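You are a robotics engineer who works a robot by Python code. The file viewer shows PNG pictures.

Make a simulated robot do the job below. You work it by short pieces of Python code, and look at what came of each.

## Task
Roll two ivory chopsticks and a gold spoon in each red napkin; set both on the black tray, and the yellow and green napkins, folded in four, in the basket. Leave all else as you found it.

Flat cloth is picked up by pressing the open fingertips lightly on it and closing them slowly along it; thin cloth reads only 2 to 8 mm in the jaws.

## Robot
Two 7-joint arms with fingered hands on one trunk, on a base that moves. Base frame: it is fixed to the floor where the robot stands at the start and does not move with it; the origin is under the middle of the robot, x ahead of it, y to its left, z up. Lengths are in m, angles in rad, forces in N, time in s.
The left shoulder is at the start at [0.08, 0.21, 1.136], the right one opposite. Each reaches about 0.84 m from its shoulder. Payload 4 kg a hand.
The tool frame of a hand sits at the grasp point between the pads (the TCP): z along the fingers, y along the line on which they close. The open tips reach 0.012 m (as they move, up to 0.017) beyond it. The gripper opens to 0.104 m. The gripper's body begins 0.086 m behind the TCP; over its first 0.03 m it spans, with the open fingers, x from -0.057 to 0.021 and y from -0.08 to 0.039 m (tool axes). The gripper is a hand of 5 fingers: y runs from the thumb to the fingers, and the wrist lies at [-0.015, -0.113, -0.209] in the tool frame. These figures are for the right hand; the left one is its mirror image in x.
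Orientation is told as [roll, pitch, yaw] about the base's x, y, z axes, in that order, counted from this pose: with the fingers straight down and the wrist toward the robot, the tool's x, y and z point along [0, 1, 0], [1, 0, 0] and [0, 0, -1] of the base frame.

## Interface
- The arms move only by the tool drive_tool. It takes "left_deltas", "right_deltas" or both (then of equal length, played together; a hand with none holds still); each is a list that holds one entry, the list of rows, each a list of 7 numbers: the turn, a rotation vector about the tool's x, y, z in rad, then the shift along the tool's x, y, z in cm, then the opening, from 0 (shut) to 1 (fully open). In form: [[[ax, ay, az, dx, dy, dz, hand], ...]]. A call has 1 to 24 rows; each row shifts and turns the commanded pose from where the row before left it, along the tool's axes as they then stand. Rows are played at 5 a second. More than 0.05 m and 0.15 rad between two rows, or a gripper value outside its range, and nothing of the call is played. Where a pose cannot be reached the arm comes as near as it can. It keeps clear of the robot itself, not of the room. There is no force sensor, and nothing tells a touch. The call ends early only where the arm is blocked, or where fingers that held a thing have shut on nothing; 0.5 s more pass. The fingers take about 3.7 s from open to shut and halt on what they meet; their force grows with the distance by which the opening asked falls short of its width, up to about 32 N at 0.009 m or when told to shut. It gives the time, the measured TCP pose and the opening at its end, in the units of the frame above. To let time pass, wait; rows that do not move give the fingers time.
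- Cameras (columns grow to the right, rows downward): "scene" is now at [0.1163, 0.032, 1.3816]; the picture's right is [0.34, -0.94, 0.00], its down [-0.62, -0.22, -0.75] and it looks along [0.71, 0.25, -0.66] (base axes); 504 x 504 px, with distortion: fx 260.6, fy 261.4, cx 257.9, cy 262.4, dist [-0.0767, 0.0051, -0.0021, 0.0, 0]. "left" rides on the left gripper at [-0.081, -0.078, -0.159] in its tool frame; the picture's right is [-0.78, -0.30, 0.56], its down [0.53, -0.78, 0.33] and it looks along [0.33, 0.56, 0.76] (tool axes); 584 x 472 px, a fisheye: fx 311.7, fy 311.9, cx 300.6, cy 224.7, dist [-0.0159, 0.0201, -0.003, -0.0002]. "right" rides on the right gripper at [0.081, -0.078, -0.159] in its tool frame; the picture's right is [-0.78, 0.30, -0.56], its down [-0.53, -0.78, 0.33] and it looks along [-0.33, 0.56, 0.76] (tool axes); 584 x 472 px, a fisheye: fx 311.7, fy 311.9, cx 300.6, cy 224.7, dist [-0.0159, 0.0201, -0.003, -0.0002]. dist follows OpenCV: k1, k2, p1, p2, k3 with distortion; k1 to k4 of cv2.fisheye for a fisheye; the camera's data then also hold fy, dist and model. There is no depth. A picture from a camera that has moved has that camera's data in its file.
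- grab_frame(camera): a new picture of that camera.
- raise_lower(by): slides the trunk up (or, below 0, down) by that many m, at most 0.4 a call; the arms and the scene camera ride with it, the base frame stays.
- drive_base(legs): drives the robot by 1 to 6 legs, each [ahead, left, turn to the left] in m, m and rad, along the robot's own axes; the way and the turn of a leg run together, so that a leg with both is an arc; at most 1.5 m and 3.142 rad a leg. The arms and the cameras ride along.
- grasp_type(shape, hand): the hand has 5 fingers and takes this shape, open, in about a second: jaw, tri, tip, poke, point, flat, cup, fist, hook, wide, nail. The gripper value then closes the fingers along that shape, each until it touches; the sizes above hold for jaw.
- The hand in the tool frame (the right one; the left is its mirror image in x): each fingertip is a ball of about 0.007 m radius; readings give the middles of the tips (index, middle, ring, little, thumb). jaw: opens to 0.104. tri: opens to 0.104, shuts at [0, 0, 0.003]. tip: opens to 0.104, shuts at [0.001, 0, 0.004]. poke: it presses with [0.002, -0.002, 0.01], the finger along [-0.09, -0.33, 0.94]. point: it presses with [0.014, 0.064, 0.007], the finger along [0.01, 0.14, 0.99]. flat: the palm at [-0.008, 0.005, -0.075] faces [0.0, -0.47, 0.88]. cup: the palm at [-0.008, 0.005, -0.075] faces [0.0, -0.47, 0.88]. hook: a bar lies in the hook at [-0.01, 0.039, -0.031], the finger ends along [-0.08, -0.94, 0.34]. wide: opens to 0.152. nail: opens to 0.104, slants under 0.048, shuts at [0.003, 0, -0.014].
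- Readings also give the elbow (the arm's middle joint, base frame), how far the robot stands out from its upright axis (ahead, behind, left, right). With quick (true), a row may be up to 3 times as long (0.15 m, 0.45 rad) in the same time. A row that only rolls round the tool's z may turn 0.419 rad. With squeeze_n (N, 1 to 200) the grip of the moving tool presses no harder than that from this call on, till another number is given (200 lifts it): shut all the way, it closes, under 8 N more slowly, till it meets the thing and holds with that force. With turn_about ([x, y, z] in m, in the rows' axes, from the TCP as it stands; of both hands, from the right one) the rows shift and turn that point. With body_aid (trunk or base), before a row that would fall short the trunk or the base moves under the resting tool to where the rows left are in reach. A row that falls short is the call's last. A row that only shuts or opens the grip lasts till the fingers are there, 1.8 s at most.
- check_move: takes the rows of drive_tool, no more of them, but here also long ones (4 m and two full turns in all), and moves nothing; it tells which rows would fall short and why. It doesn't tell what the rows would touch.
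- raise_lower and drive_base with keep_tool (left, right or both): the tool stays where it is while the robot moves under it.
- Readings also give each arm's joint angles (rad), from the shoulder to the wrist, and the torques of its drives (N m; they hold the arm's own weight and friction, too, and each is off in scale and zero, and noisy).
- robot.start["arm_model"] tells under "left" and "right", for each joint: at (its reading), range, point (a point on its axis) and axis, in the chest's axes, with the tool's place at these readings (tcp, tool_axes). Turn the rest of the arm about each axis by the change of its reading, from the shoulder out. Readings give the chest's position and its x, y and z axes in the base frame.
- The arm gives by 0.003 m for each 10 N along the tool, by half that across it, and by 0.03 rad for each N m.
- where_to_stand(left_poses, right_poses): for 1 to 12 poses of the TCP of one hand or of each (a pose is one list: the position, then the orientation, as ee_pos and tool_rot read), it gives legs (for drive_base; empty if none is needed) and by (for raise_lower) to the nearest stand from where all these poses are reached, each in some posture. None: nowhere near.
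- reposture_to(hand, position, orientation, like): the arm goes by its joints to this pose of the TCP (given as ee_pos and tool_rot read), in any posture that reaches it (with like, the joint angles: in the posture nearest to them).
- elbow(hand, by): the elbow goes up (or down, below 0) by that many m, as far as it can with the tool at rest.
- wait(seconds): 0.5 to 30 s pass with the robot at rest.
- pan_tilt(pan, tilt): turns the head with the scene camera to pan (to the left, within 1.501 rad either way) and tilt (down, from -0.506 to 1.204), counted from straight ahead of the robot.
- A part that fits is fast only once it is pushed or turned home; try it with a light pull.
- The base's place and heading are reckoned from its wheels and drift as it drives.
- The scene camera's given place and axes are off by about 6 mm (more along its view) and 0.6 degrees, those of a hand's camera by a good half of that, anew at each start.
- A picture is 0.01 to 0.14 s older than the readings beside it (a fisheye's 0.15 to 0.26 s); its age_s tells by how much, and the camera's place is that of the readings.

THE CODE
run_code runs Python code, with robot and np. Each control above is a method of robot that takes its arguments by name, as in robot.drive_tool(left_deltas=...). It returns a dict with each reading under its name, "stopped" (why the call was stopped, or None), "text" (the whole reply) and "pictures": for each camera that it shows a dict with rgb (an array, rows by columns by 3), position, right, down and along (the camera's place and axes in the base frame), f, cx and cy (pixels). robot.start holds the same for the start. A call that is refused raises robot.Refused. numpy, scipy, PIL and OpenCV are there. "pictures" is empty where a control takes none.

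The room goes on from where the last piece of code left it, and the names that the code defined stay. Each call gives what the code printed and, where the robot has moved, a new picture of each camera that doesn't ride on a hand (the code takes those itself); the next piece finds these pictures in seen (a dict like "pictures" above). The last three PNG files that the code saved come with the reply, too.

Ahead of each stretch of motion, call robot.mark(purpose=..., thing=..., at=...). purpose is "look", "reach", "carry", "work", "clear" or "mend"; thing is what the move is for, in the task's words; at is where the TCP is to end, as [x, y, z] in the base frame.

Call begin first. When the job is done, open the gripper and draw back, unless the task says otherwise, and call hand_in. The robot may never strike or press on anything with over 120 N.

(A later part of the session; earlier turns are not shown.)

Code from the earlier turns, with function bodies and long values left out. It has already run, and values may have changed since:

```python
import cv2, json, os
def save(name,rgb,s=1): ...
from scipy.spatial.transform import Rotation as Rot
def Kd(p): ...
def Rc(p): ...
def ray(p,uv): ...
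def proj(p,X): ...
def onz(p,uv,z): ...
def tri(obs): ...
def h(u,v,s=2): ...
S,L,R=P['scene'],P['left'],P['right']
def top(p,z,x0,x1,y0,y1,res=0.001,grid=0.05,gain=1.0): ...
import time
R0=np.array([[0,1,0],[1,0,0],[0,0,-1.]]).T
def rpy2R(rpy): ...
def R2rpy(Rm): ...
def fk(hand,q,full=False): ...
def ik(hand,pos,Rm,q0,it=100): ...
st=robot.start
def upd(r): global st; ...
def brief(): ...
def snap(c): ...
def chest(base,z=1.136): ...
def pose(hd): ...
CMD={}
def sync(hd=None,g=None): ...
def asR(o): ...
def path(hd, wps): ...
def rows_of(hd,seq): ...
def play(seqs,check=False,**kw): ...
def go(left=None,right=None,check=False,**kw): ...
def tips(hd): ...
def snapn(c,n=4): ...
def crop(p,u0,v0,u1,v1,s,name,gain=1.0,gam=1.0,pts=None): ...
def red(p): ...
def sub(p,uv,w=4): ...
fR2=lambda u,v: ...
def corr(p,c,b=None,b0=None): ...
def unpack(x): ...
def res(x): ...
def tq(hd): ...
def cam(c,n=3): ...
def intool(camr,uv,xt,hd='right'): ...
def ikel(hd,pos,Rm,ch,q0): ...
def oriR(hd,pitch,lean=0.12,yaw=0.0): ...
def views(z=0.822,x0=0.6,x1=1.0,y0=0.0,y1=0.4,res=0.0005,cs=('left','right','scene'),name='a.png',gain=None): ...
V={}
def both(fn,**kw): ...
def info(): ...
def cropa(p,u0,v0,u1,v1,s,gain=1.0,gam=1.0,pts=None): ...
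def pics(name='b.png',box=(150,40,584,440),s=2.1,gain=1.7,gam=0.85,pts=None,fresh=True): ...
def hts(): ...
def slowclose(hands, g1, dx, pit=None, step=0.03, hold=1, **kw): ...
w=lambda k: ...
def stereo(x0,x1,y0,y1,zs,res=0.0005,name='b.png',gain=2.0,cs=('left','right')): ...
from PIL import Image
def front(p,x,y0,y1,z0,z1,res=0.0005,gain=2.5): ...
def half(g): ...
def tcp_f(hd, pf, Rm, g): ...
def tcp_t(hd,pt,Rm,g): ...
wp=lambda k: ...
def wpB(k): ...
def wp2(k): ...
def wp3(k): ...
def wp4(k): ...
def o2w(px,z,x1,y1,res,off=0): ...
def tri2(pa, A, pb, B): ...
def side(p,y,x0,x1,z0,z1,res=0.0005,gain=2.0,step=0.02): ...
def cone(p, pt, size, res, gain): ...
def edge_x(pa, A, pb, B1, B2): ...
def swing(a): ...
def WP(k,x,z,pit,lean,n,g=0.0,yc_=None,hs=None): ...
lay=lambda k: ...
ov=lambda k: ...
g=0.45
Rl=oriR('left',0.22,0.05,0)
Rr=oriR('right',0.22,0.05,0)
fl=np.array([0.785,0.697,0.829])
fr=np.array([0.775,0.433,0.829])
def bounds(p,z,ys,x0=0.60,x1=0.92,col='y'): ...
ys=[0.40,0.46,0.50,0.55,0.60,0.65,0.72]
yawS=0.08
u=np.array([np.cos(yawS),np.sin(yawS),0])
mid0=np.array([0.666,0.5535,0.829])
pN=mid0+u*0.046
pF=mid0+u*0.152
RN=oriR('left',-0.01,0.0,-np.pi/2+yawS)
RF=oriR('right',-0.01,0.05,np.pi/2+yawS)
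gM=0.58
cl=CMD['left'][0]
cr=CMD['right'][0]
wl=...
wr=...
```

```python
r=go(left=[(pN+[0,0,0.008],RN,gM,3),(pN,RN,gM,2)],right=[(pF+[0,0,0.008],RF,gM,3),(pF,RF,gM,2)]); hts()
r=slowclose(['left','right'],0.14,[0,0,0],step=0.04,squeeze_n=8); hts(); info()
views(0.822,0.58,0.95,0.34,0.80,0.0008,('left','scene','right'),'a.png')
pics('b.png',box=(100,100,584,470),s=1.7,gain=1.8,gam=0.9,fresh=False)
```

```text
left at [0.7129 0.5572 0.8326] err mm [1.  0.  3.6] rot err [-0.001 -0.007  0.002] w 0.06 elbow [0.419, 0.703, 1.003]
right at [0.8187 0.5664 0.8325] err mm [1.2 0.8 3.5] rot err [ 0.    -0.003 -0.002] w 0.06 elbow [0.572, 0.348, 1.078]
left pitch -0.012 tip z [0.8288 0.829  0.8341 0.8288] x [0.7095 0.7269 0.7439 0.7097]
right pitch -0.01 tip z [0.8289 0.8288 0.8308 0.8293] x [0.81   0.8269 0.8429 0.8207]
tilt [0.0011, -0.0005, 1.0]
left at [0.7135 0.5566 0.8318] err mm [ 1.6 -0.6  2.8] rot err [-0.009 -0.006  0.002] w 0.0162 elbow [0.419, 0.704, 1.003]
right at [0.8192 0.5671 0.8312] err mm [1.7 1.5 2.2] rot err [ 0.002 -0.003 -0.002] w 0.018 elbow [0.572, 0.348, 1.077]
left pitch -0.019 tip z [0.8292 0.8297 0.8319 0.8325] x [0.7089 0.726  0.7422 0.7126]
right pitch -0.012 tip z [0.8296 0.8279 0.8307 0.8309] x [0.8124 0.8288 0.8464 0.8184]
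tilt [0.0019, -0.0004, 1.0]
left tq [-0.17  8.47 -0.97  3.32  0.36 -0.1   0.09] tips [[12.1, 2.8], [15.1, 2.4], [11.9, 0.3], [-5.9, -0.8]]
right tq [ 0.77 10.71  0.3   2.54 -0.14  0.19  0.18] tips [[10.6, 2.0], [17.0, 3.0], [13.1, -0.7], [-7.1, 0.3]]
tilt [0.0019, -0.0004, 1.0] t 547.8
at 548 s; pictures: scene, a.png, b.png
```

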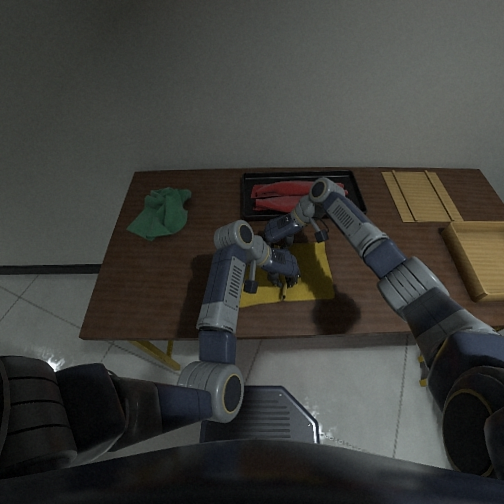

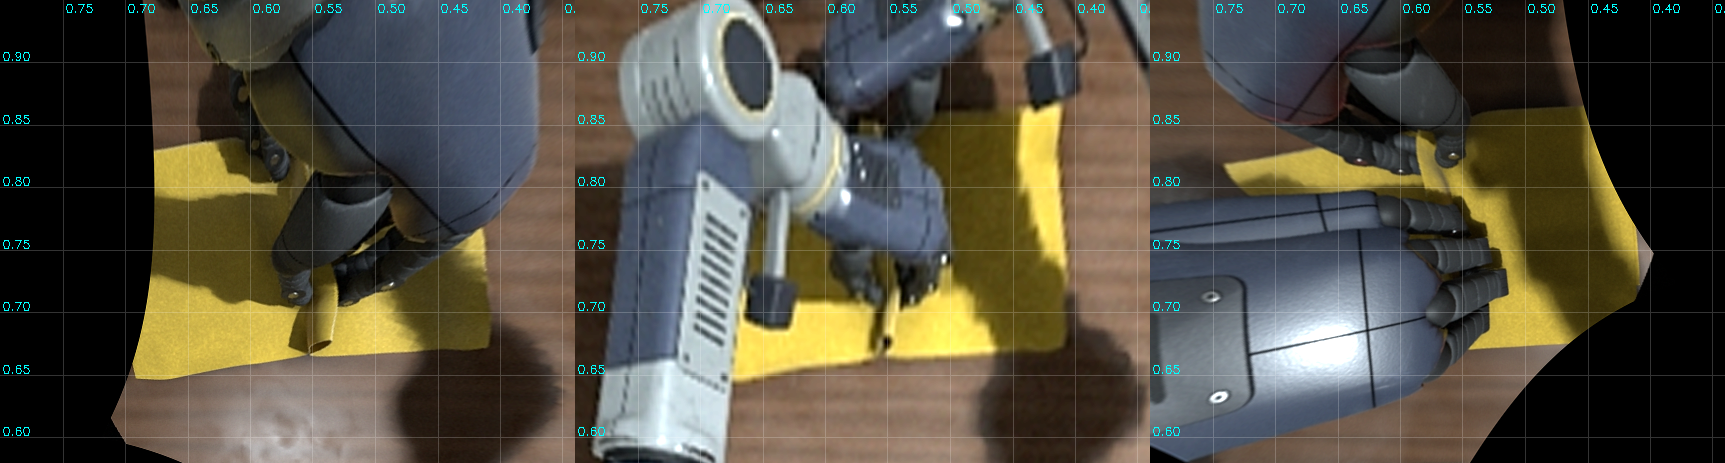

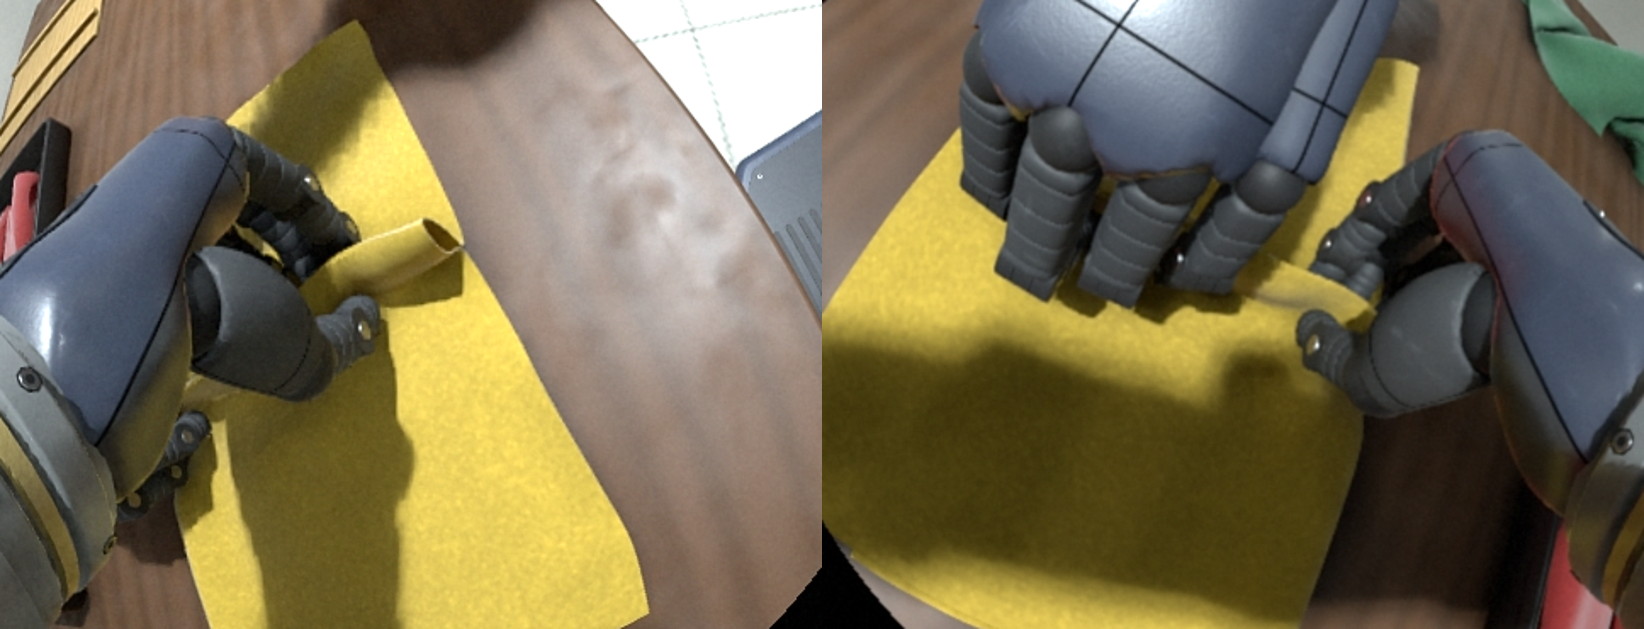

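```python
r=both(lambda k:[(None,None,0.0,1)],squeeze_n=8)
robot.mark(purpose='work',thing='yellow napkin: second fold, by lifting its middle line',at=[0.712,0.557,1.03])
r=go(left=[(pN+[0,0,0.012],RN,0,4),(pN+[0,0,0.06],RN,0,5)],right=[(pF+[0,0,0.012],RF,0,4),(pF+[0,0,0.06],RF,0,5)]); info()
for c in ['left','right','scene']: V[c]=cam(c,3)
pics('b.png',box=(100,100,584,470),s=1.7,gain=2.0,gam=0.9,fresh=False)
crop(V['scene'],220,220,360,320,7,'a.png',2.6,0.8)
```

```text
left at [0.7135 0.5571 0.8321] err mm [ 1.6 -0.1  3.1] rot err [-0.007 -0.006  0.002] w 0.0117 elbow [0.419, 0.704, 1.003]
right at [0.8192 0.5669 0.8312] err mm [1.7 1.3 2.2] rot err [ 0.002 -0.003 -0.002] w 0.015 elbow [0.572, 0.348, 1.077]
left at [0.7133 0.5585 0.8895] err mm [1.4 1.3 0.5] rot err [-0.002 -0.004  0.001] w 0.0114 elbow [0.427, 0.69, 1.012]
right at [0.8187 0.5655 0.8886] err mm [ 1.2 -0.1 -0.4] rot err [-0.003  0.001 -0.002] w 0.0126 elbow [0.575, 0.333, 1.086]
left tq [ 0.15 11.96 -1.54  4.21  1.14  0.05  0.13] tips [[11.2, 2.8], [12.3, 1.3], [8.7, 1.3], [-4.9, -0.6]]
right tq [ 0.16 12.95  1.82  3.9   0.8   0.21  0.2 ] tips [[9.1, 3.2], [14.2, 1.1], [9.2, 0.1], [-5.0, 1.1]]
tilt [0.0028, -0.0007, 1.0] t 550.8
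at 551 s; pictures: scene, b.png, a.png
```

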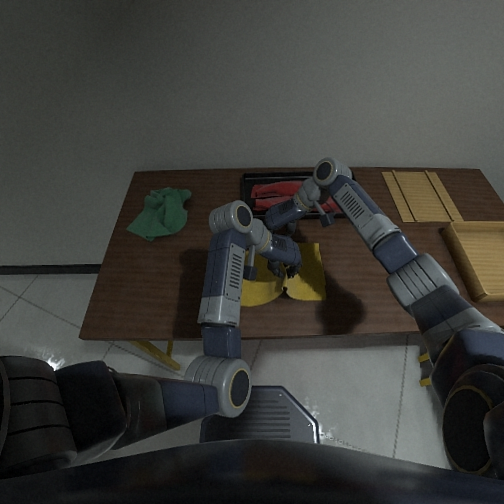

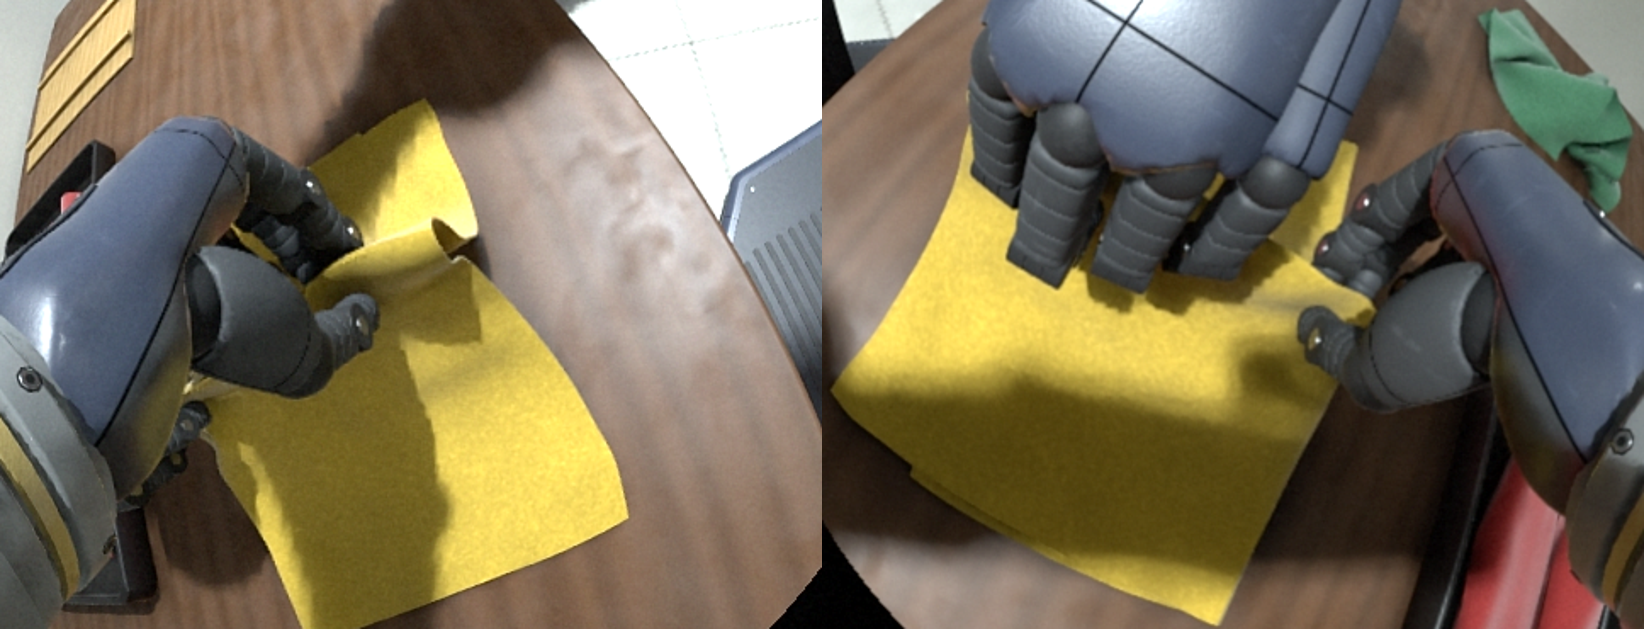

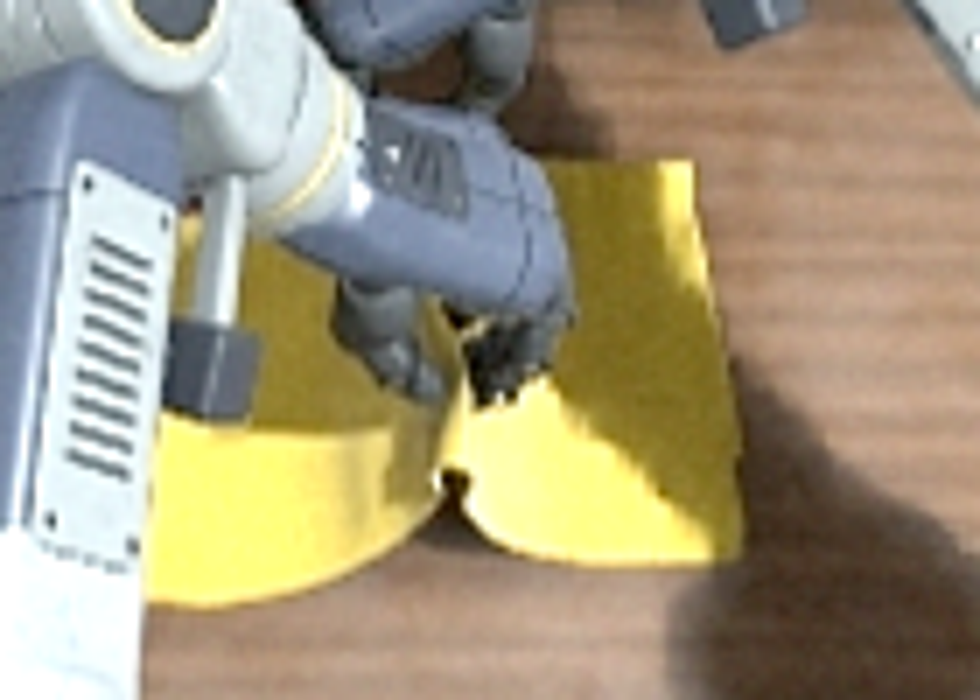

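```python
r=go(left=[(pN+[0,0,0.245],RN,0,11)],right=[(pF+[0,0,0.245],RF,0,11)]); info(); brief()
time.sleep(1.0)
for c in ['left','right','scene']: V[c]=cam(c,3)
pics('b.png',box=(100,100,584,470),s=1.7,gain=2.0,gam=0.9,fresh=False)
p=robot.start['pictures']['scene']
Image.fromarray(np.hstack([top(V['scene'],0.875,0.2,1.25,-0.6,0.3,0.0015,0.1,2.2),top(S,0.82,0.0,1.25,-0.8,0.3,0.0015,0.1,2.2)[:700]])).save('a.png')
for k in ['S','S2','S3','S4']: print(k,np.round(globals()[k]['position'],2),np.round(globals()[k]['along'],2))
```

```text
left at [0.7129 0.5587 1.0738] err mm [ 1.   1.5 -0.2] rot err [ 0.003  0.004 -0.   ] w 0.0114 elbow [0.532, 0.727, 1.05]
right at [0.8185 0.5666 1.073 ] err mm [ 1.  1. -1.] rot err [-0.003  0.001 -0.002] w 0.0126 elbow [0.6119, 0.32, 1.156]
left tq [-0.33 14.19  0.72  3.08  0.87  0.36  0.14] tips [[11.2, 2.8], [12.3, 1.3], [8.7, 1.3], [-4.9, -0.6]]
right tq [ 0.27 13.96  2.42  2.63  0.68  0.44  0.18] tips [[9.1, 3.2], [14.2, 1.1], [9.2, 0.1], [-5.0, 1.1]]
tilt [0.0033, -0.0005, 1.0] t 553.6
left [0.7129, 0.5587, 1.0738] [-0.004, -0.007, -1.491] w 0.0114 q [-0.494, 0.84, 0.14, 1.564, 0.525, -2.016, -0.778] elb [0.532, 0.727, 1.05]
right [0.8185, 0.5666, 1.073] [0.051, -0.007, 1.649] w 0.0126 q [0.271, 1.243, -0.817, 1.019, 1.464, -1.698, -1.005] elb [0.6119, 0.32, 1.156]
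base [0.2697, 0.6156, -0.001] chest [0.2723, 0.6198, 1.2653] t 553.6
S [0.12 0.03 1.38] [ 0.71  0.25 -0.66]
S2 [0.36 0.21 1.36] [ 0.54  0.   -0.84]
S3 [0.5  0.31 1.44] [ 0.54  0.   -0.84]
S4 [0.51 0.31 1.44] [ 0.53  0.   -0.85]
at 555 s; pictures: scene, b.png, a.png
```

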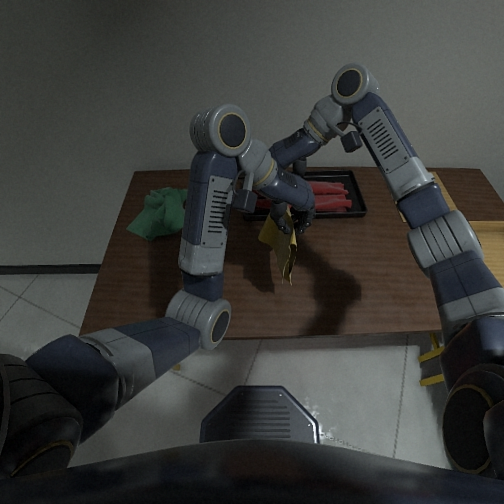

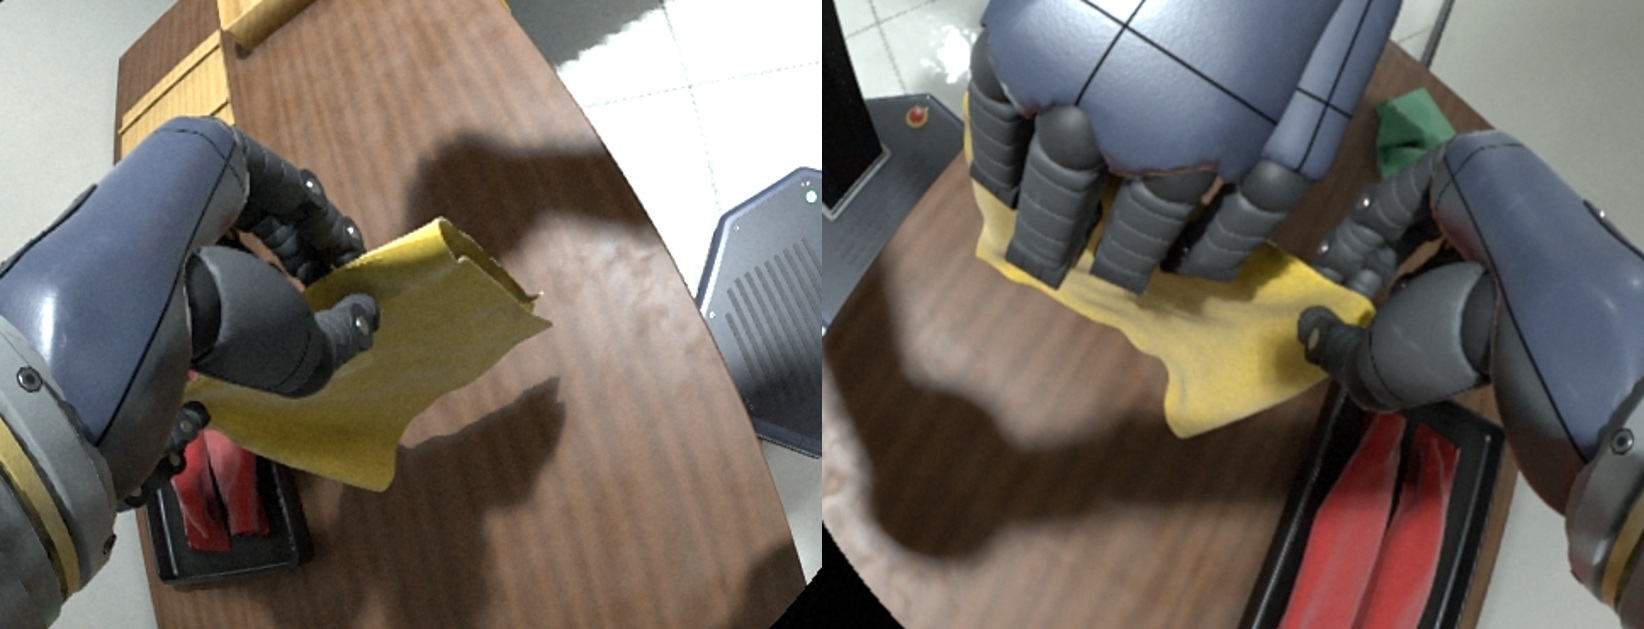

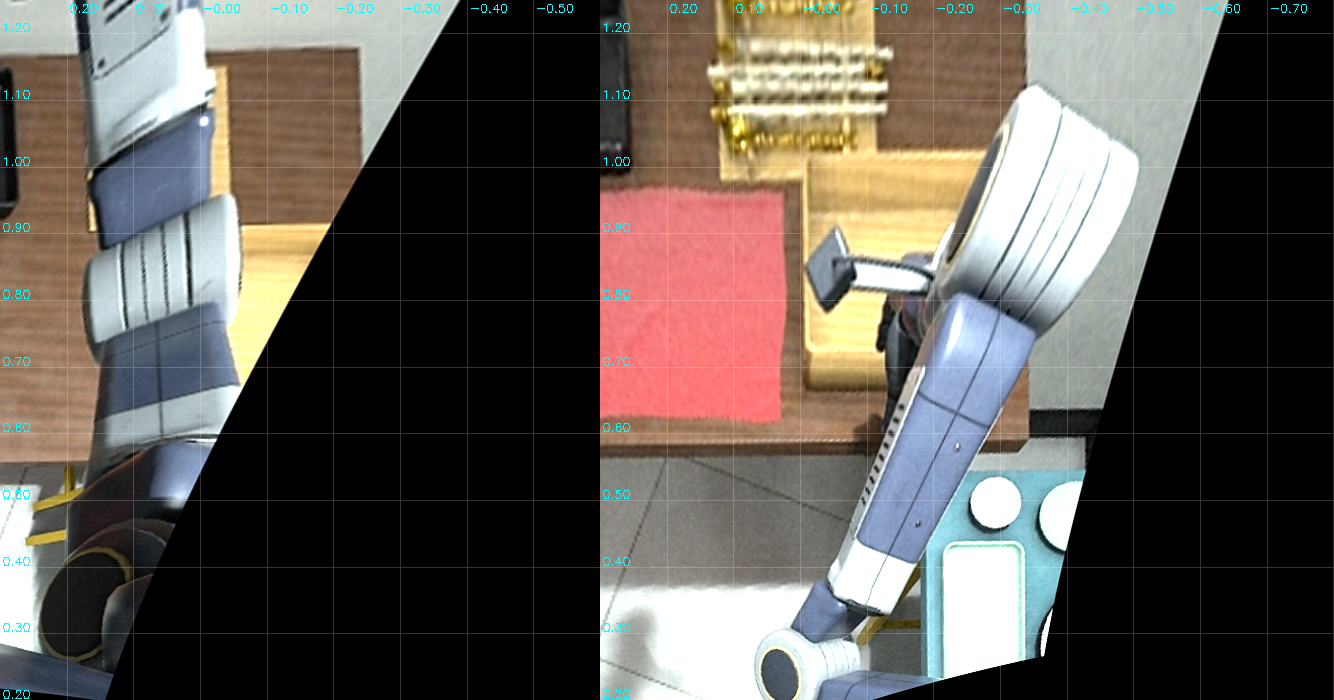

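```python
robot.mark(purpose='carry',thing='folded yellow napkin to the basket',at=[0.74,-0.20,0.85])
r=upd(robot.drive_base(legs=[[0.04,-0.465,0]])); sync(g=0.0); brief(); print(st['stands out'])
time.sleep(1.0)
for c in ['left','right','scene']: V[c]=cam(c,4)
pics('b.png',box=(0,0,584,470),s=1.4,gain=1.6,gam=0.9,fresh=False)
Image.fromarray(np.hstack([top(V[c],0.875,0.5,1.05,-0.4,0.1,0.001,0.05,g) for c,g in (('left',1.5),('scene',2.0),('right',1.5))])).save('a.png')
```

```text
left [0.7534, 0.096, 1.0736] [-0.002, -0.007, -1.489] w 0.0114 q [-0.496, 0.84, 0.143, 1.564, 0.524, -2.014, -0.78] elb [0.572, 0.265, 1.05]
right [0.8592, 0.1039, 1.0729] [0.051, -0.009, 1.651] w 0.0126 q [0.271, 1.241, -0.817, 1.019, 1.464, -1.698, -1.007] elb [0.653, -0.142, 1.156]
base [0.3072, 0.1591, 0.003] chest [0.3125, 0.1563, 1.2653] t 558.0
[0.64, 0.27, 0.3, 0.38]
at 561 s; pictures: scene, b.png, a.png
```

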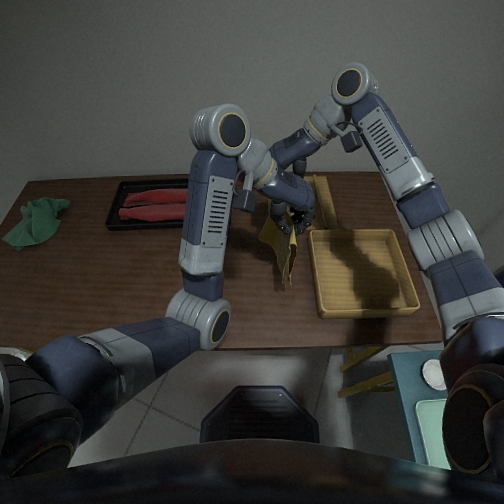

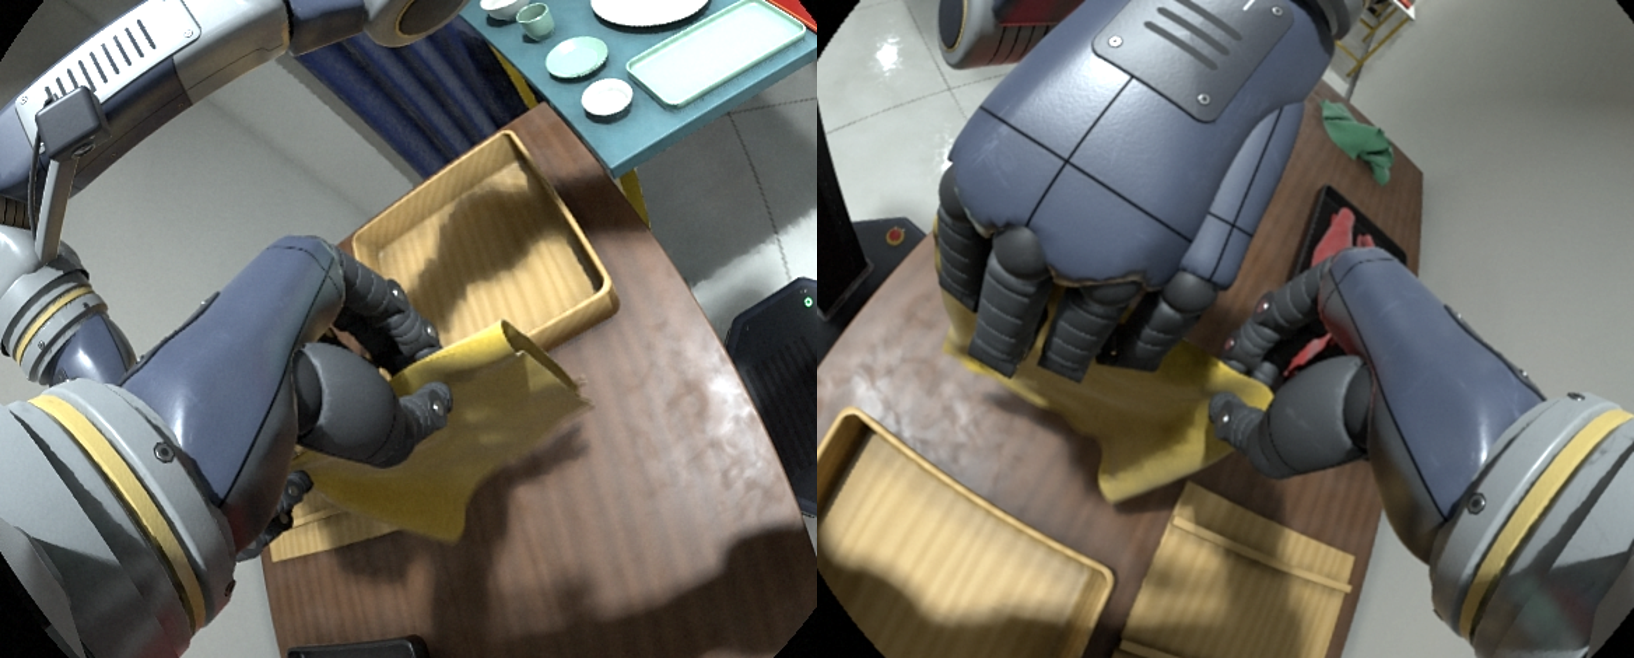

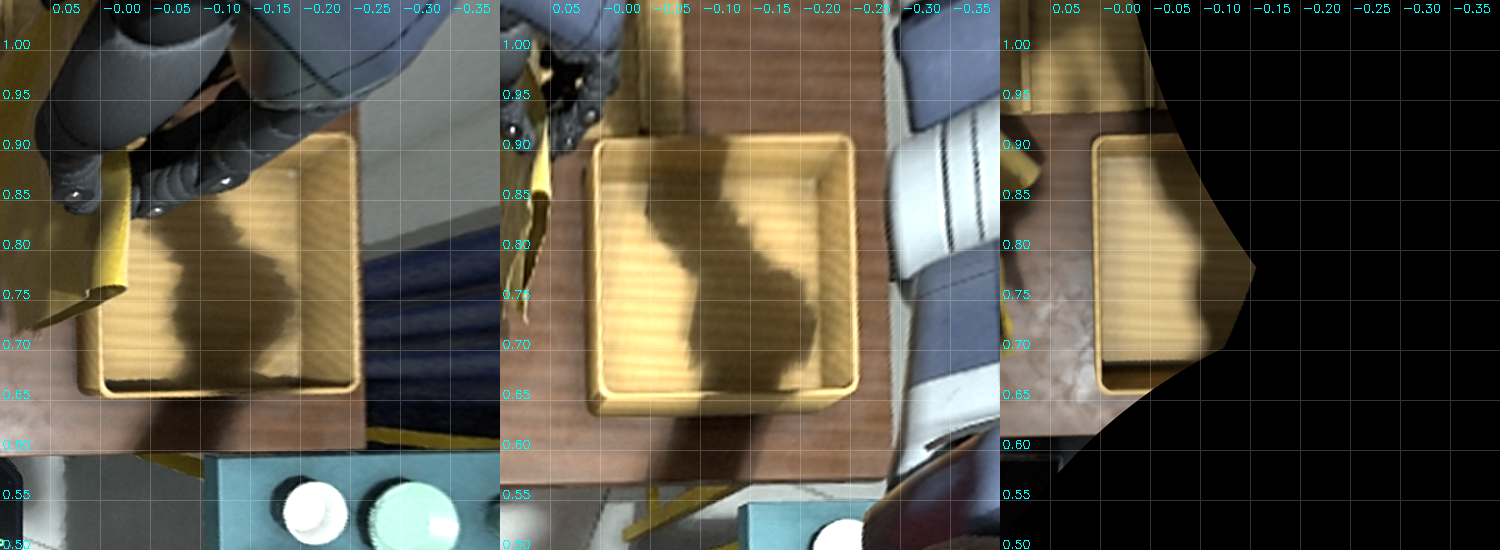

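```python
print('floor',tri2(V['left'],o2w((298,172),0.875,1.05,0.1,0.001),V['scene'],o2w((815,178),0.875,1.05,0.1,0.001,500)), tri2(V['right'],o2w((1101,157),0.875,1.05,0.1,0.001,1000),V['scene'],o2w((603,180),0.875,1.05,0.1,0.001,500)))
def QP(k,y,z,tilt,n,g=0.0,xN=0.730,yaw=0.015,sp=0.106):
    # both hands on a ridge along x; tilt>0: wrists to the right
    Rx=Rot.from_euler('x',tilt).as_matrix()
    if k=='left': return ([xN,y,z],Rx@oriR('left',-0.01,0.0,-np.pi/2+yaw),g,n)
    return ([xN+sp*np.cos(yaw),y+sp*np.sin(yaw),z],Rx@oriR('right',-0.01,0.05,np.pi/2+yaw),g,n)
inB=lambda k:[QP(k,0.04,1.0,0,7),QP(k,-0.04,0.975,0,4),QP(k,-0.11,0.93,0.1,4),QP(k,-0.16,0.885,0.25,4),QP(k,-0.18,0.853,0.4,4)]
r=go(left=inB('left'),right=inB('right'),check=True)
fl_=lambda w:list(w[0])+[float(a) for a in Rot.from_matrix(w[1]@R0.T).as_euler('xyz')]
print(fl_(inB('left')[-1]), robot.where_to_stand(left_poses=[fl_(w) for w in inB('left')],right_poses=[fl_(w) for w in inB('right')])['text'])
```

```text
floor (array([ 0.9019, -0.2395,  0.8349]), np.float64(0.1)) (array([ 0.9011, -0.0081,  0.8367]), np.float64(11.3))
left hand would fall short: row 20, 21, 22, 23 (row 20: joint 4 at its end (1 is at the shoulder); short by 0.012 m and 0.035 rad; no clear posture reaches the last pose from here; it does with the base 0.0 m ahead and -0.2 to the left; with body_aid the robot looks for a place from which the rows are in reach)
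right hand would fall short: row 21, 22, 23 (row 21: joint 4 at its end (1 is at the shoulder); short by 0.008 m and 0.035 rad; the last pose is in reach with the trunk moved by -0.1 m; with body_aid the robot looks for a place from which the rows are in reach)
left fingertips at the last pose, as now bent (base frame): [[0.724, -0.189, 0.847], [0.741, -0.189, 0.846], [0.758, -0.187, 0.849], [0.772, -0.194, 0.861], [0.73, -0.175, 0.855]]
right fingertips at the last pose, as now bent (base frame): [[0.83, -0.169, 0.855], [0.847, -0.164, 0.857], [0.864, -0.169, 0.856], [0.879, -0.171, 0.867], [0.835, -0.182, 0.851]]
[0.73, -0.18, 0.853, 0.006315195145928265, 0.3899526373703508, -1.5545795400637497] legs: [[0.225, -0.075, 0.0]]
by: 0.0
at 561 s; pictures: scene
```

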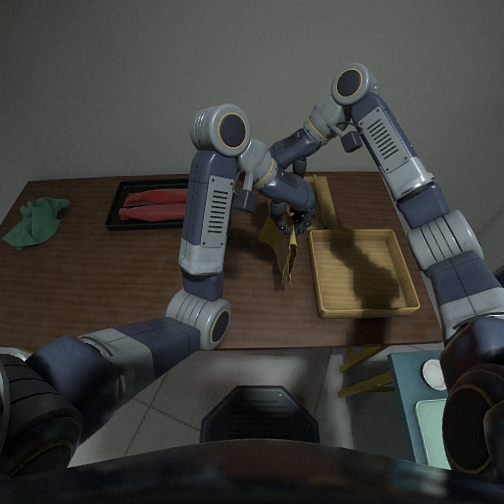

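```python
r=upd(robot.drive_base(legs=[[0.09,-0.045,0]],keep_tool='both')); sync(g=0.0); brief()
r=go(left=inB('left'),right=inB('right'),check=True)
for c in ['left','right','scene']: V[c]=cam(c,3)
Image.fromarray(np.hstack([top(V[c],0.875,0.5,1.05,-0.4,0.1,0.001,0.05,g) for c,g in (('left',1.5),('scene',2.0),('right',1.5))])).save('a.png')
```

```text
left [0.7549, 0.0955, 1.0739] [-0.002, -0.009, -1.489] w 0.0114 q [-0.065, 0.681, -0.372, 1.972, 0.916, -2.014, -0.419] elb [0.655, 0.316, 1.021]
right [0.8603, 0.1036, 1.0728] [0.051, -0.007, 1.653] w 0.0126 q [0.309, 1.093, -0.862, 1.45, 1.428, -1.679, -0.695] elb [0.722, -0.194, 1.116]
base [0.3989, 0.1081, -0.008] chest [0.4033, 0.1107, 1.2655] t 564.2
every row is in reach
left fingertips at the last pose, as now bent (base frame): [[0.724, -0.189, 0.846], [0.741, -0.19, 0.846], [0.758, -0.188, 0.849], [0.772, -0.194, 0.86], [0.73, -0.175, 0.855]]
right fingertips at the last pose, as now bent (base frame): [[0.83, -0.169, 0.854], [0.846, -0.164, 0.856], [0.864, -0.169, 0.855], [0.878, -0.172, 0.867], [0.835, -0.183, 0.85]]
at 565 s; pictures: scene, a.png
```

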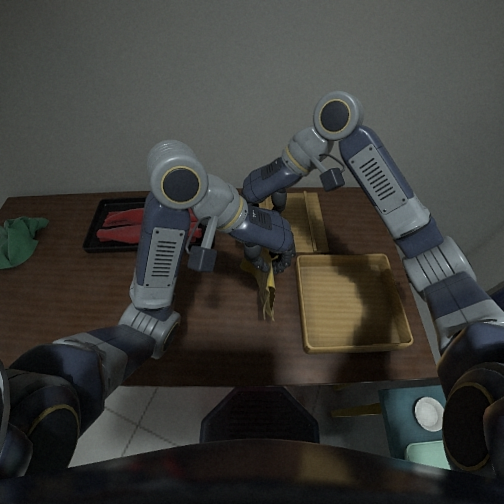

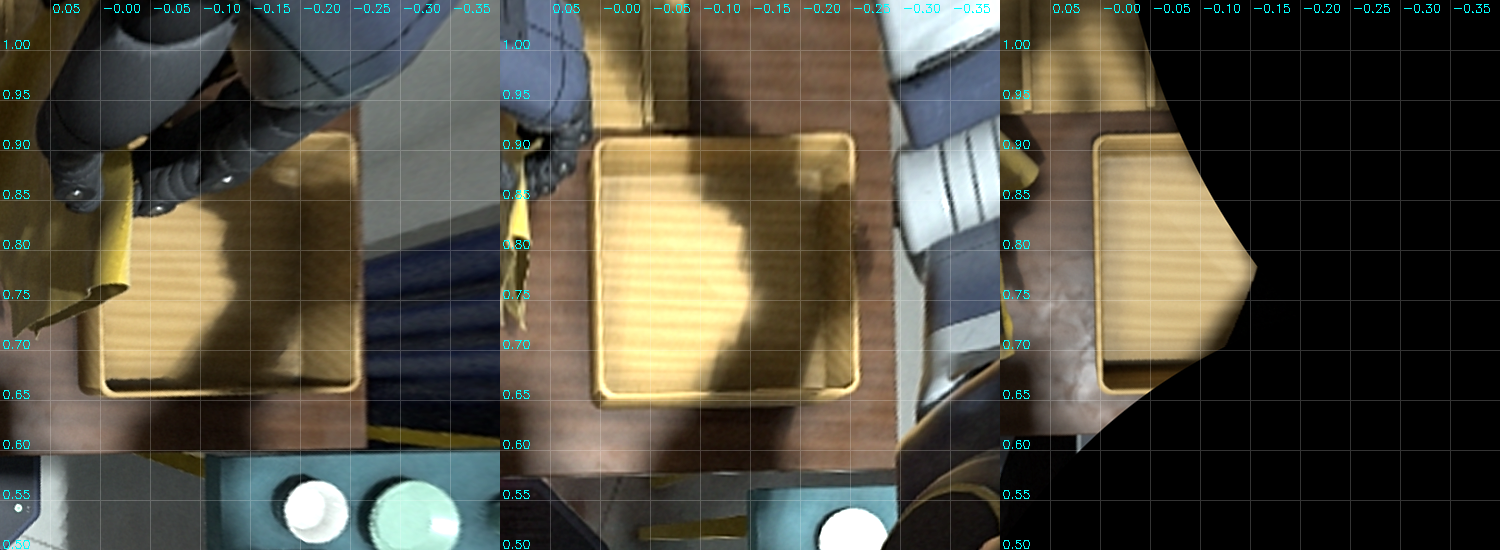

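```python
inB=lambda k:[QP(k,0.05,1.0,0,6,xN=0.732),QP(k,-0.03,0.965,0,4,xN=0.732),QP(k,-0.10,0.92,0.1,4,xN=0.732),QP(k,-0.15,0.885,0.25,4,xN=0.732),QP(k,-0.176,0.868,0.35,3,xN=0.732)]
r=go(left=inB('left'),right=inB('right')); info()
time.sleep(0.3)
for c in ['left','right','scene']: V[c]=cam(c,3)
pics('b.png',box=(100,0,584,470),s=1.7,gain=1.6,gam=0.9,fresh=False)
Image.fromarray(np.hstack([top(V[c],0.835,0.6,0.98,-0.3,0.06,0.0007,0.05,g) for c,g in (('left',1.5),('scene',2.0),('right',1.5))])).save('a.png')
```

```text
left at [ 0.7325 -0.1765  0.8679] err mm [ 0.5 -0.5 -0.1] rot err [-0.003 -0.003 -0.001] w 0.0114 elbow [0.657, 0.151, 1.09]
right at [ 0.8378 -0.1752  0.8681] err mm [-0.2 -0.8  0.1] rot err [-0.002  0.     0.   ] w 0.0105 elbow [0.574, -0.269, 1.035]
left tq [ 0.27 16.31  2.41  4.66  0.35  0.41  0.15] tips [[11.2, 2.8], [12.3, 1.3], [8.7, 1.3], [-4.9, -0.6]]
right tq [ 0.08 10.3   1.04  4.31  0.92 -0.18  0.27] tips [[9.1, 3.2], [12.1, 3.4], [8.2, 0.0], [-5.0, 1.1]]
tilt [0.0023, -0.0019, 1.0] t 569.3
at 569 s; pictures: scene, b.png, a.png
```

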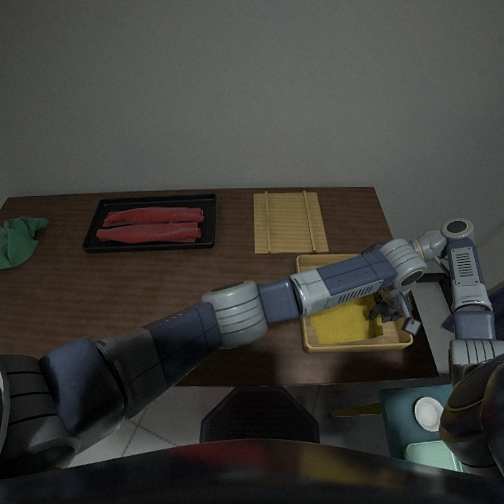

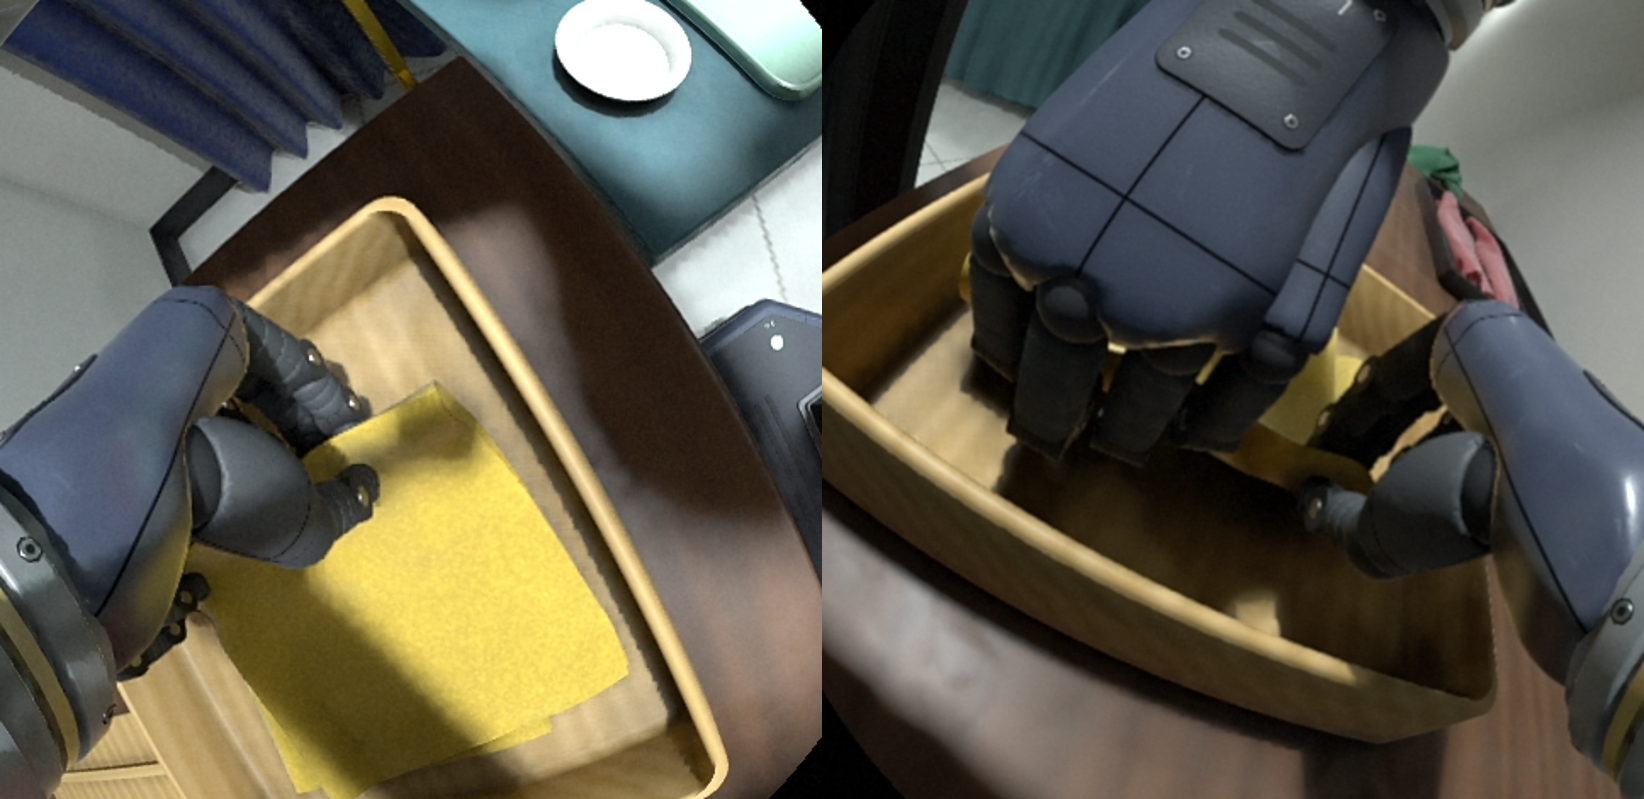

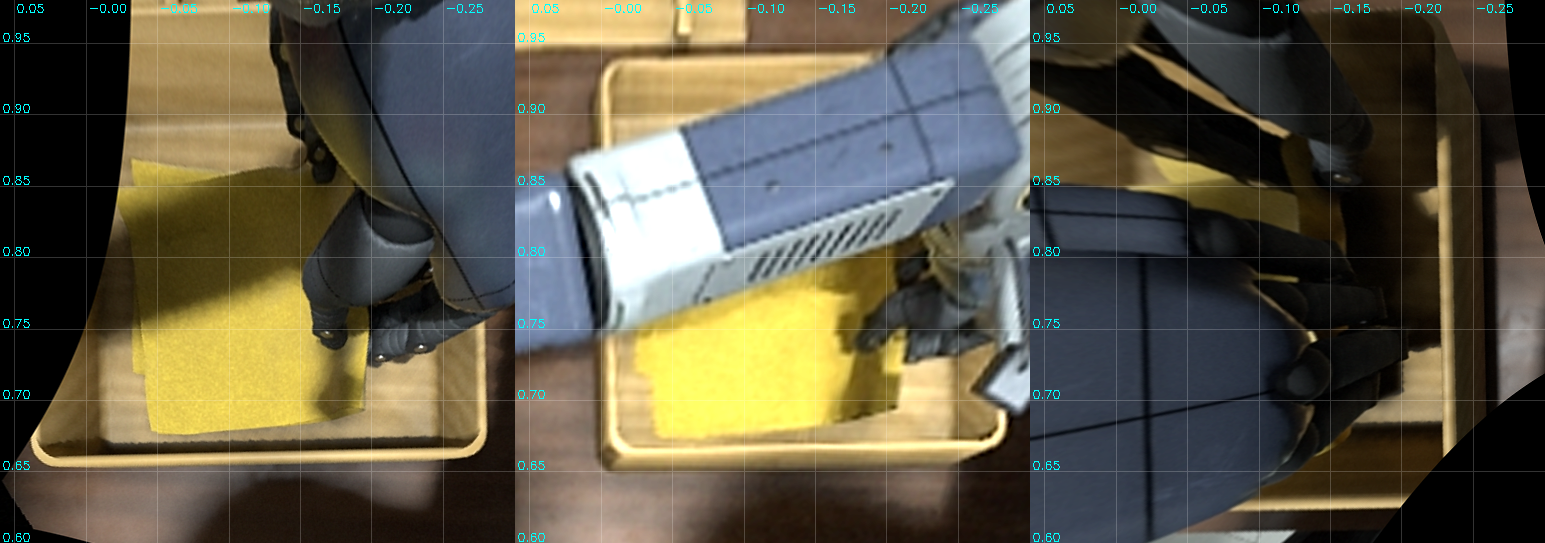

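```python
r=both(lambda k:[QP(k,-0.185,0.853,0.42,3,xN=0.732)])
robot.mark(purpose='clear',thing='folded yellow napkin',at=[0.732,-0.17,0.96])
r=both(lambda k:[QP(k,-0.187,0.853,0.40,2,g=0.16,xN=0.732),QP(k,-0.189,0.855,0.33,3,g=0.32,xN=0.732),QP(k,-0.192,0.866,0.25,3,g=0.34,xN=0.732)]); info()
for c in ['left','right','scene']: V[c]=cam(c,3)
pics('b.png',box=(100,0,584,470),s=1.7,gain=1.8,gam=0.8,fresh=False)
```

```text
left at [ 0.7321 -0.1858  0.8531] err mm [ 0.1 -0.8  0.1] rot err [ 0.002  0.003 -0.001] w 0.0114 elbow [0.647, 0.121, 1.114]
right at [ 0.8383 -0.1838  0.8525] err mm [ 0.3 -0.4 -0.5] rot err [-0.002 -0.001 -0.001] w 0.0105 elbow [0.583, -0.269, 1.04]
left at [ 0.7321 -0.1916  0.8659] err mm [ 0.1  0.4 -0.1] rot err [ 0.001  0.001 -0.001] w 0.0351 elbow [0.655, 0.158, 1.082]
right at [ 0.8383 -0.191   0.8659] err mm [ 0.3 -0.6 -0.1] rot err [ 0.002 -0.004 -0.001] w 0.0339 elbow [0.572, -0.273, 1.038]
left tq [ 0.07 16.26  2.38  4.86  0.38  0.38  0.16] tips [[24.7, 3.5], [25.3, 3.4], [24.4, 0.0], [-24.6, 3.2]]
right tq [ 0.1  10.14  1.26  3.96  0.95 -0.22  0.23] tips [[24.4, 3.5], [24.0, 3.3], [24.7, 0.3], [-25.3, 3.0]]
tilt [0.0023, -0.002, 1.0] t 572.9
at 573 s; pictures: scene, b.png
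```

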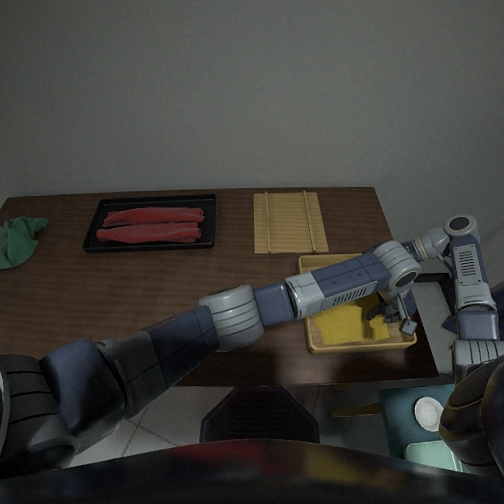

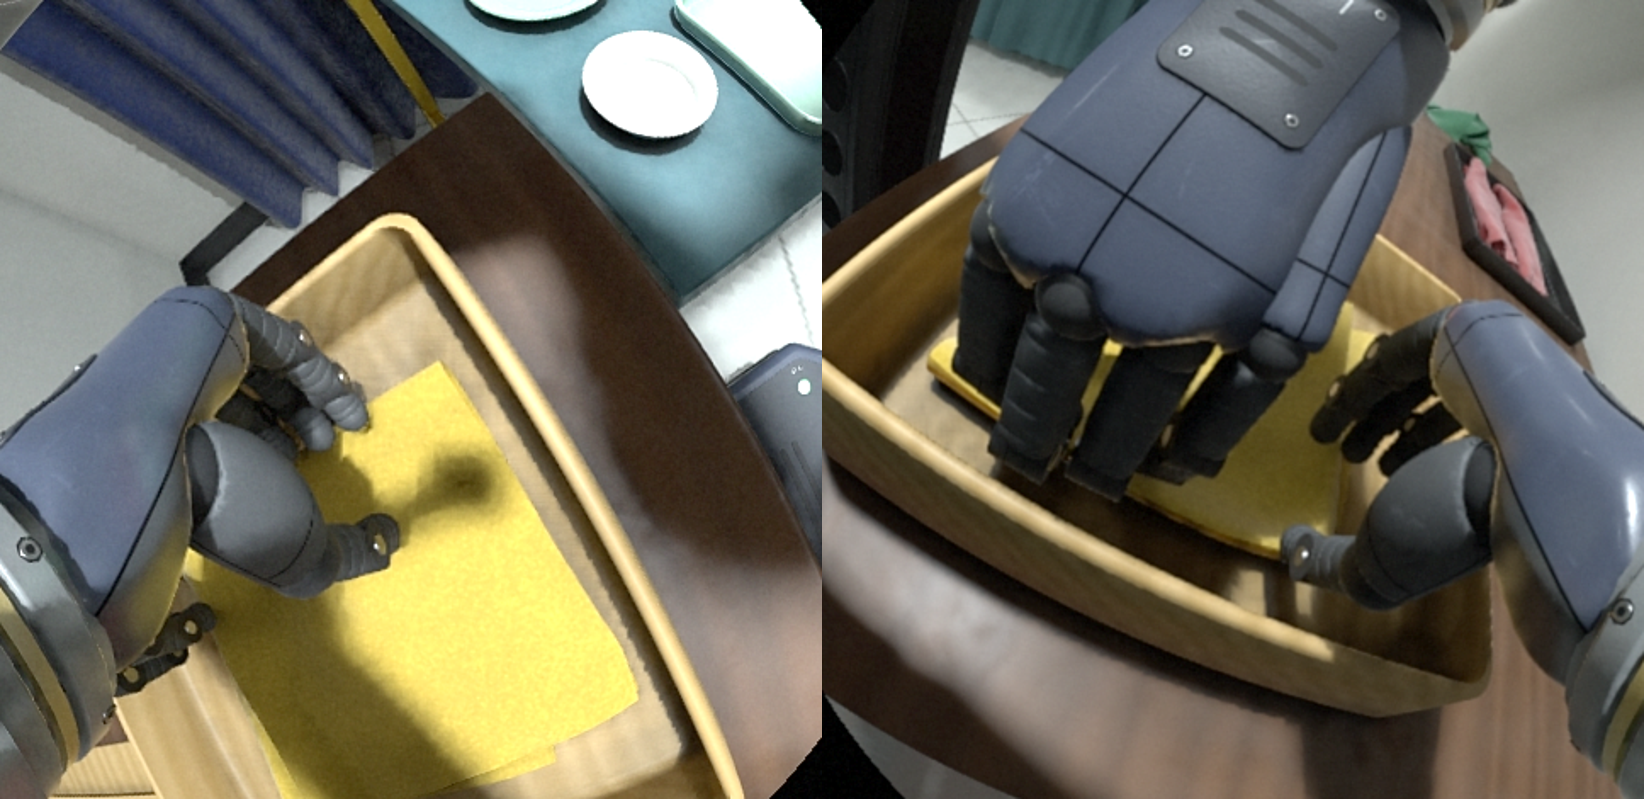

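```python
wl=[QP('left',-0.18,0.90,0.15,3,g=0.36,xN=0.732),([0.755,-0.06,0.975],oriR('left',0,0.05,-1.1),0.4,6),([0.85,0.27,1.0],oriR('left',-0.15,0.35,-0.1),0.5,12)]
wr=[QP('right',-0.18,0.90,0.15,3,g=0.36,xN=0.732),([0.86,-0.17,0.965],oriR('right',-0.05,0.08,1.3),0.4,6),([0.92,-0.02,0.985],oriR('right',-0.3,0.12,0.6),0.45,12)]
r=go(left=wl,right=wr,check=True)
if 'every row' in r['text']:
    r=go(left=wl,right=wr)
    for c in ['left','right','scene']: V[c]=cam(c,5)
    VB=dict(V)
    Image.fromarray(np.hstack([top(V[c],0.832,0.6,0.98,-0.32,0.06,0.0005,0.05,g) for c,g in (('scene',2.2),('right',1.5))])).save('a.png'); brief()
```

```text
every row is in reach
left fingertips at the last pose, as now bent (base frame): [[0.874, 0.261, 1.002], [0.876, 0.277, 0.996], [0.878, 0.294, 0.994], [0.881, 0.312, 1.001], [0.825, 0.272, 0.993]]
right fingertips at the last pose, as now bent (base frame): [[0.936, -0.002, 0.989], [0.946, -0.015, 0.987], [0.956, -0.029, 0.989], [0.964, -0.043, 1.0], [0.901, -0.033, 0.975]]
left at [0.8496 0.2695 0.9998] err mm [-0.4 -0.5 -0.2] rot err [ 0.001 -0.002  0.002] w 0.051 elbow [0.501, 0.331, 0.965]
right at [ 0.92   -0.0206  0.9852] err mm [ 0.  -0.6  0.2] rot err [ 0.004 -0.002  0.003] w 0.0459 elbow [0.549, -0.201, 0.991]
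left [0.8496, 0.2695, 0.9998] [-0.349, -0.152, -0.098] w 0.051 q [0.335, 0.141, -0.14, 2.126, 0.497, -1.518, -0.019] elb [0.501, 0.331, 0.965]
right [0.92, -0.0206, 0.9852] [0.122, -0.304, 0.602] w 0.0459 q [0.838, 0.463, -0.871, 1.784, 0.871, -1.218, -0.374] elb [0.549, -0.201, 0.991]
base [0.3989, 0.1081, -0.008] chest [0.4023, 0.1108, 1.2651] t 578.1
at 578 s; pictures: scene, a.png
```

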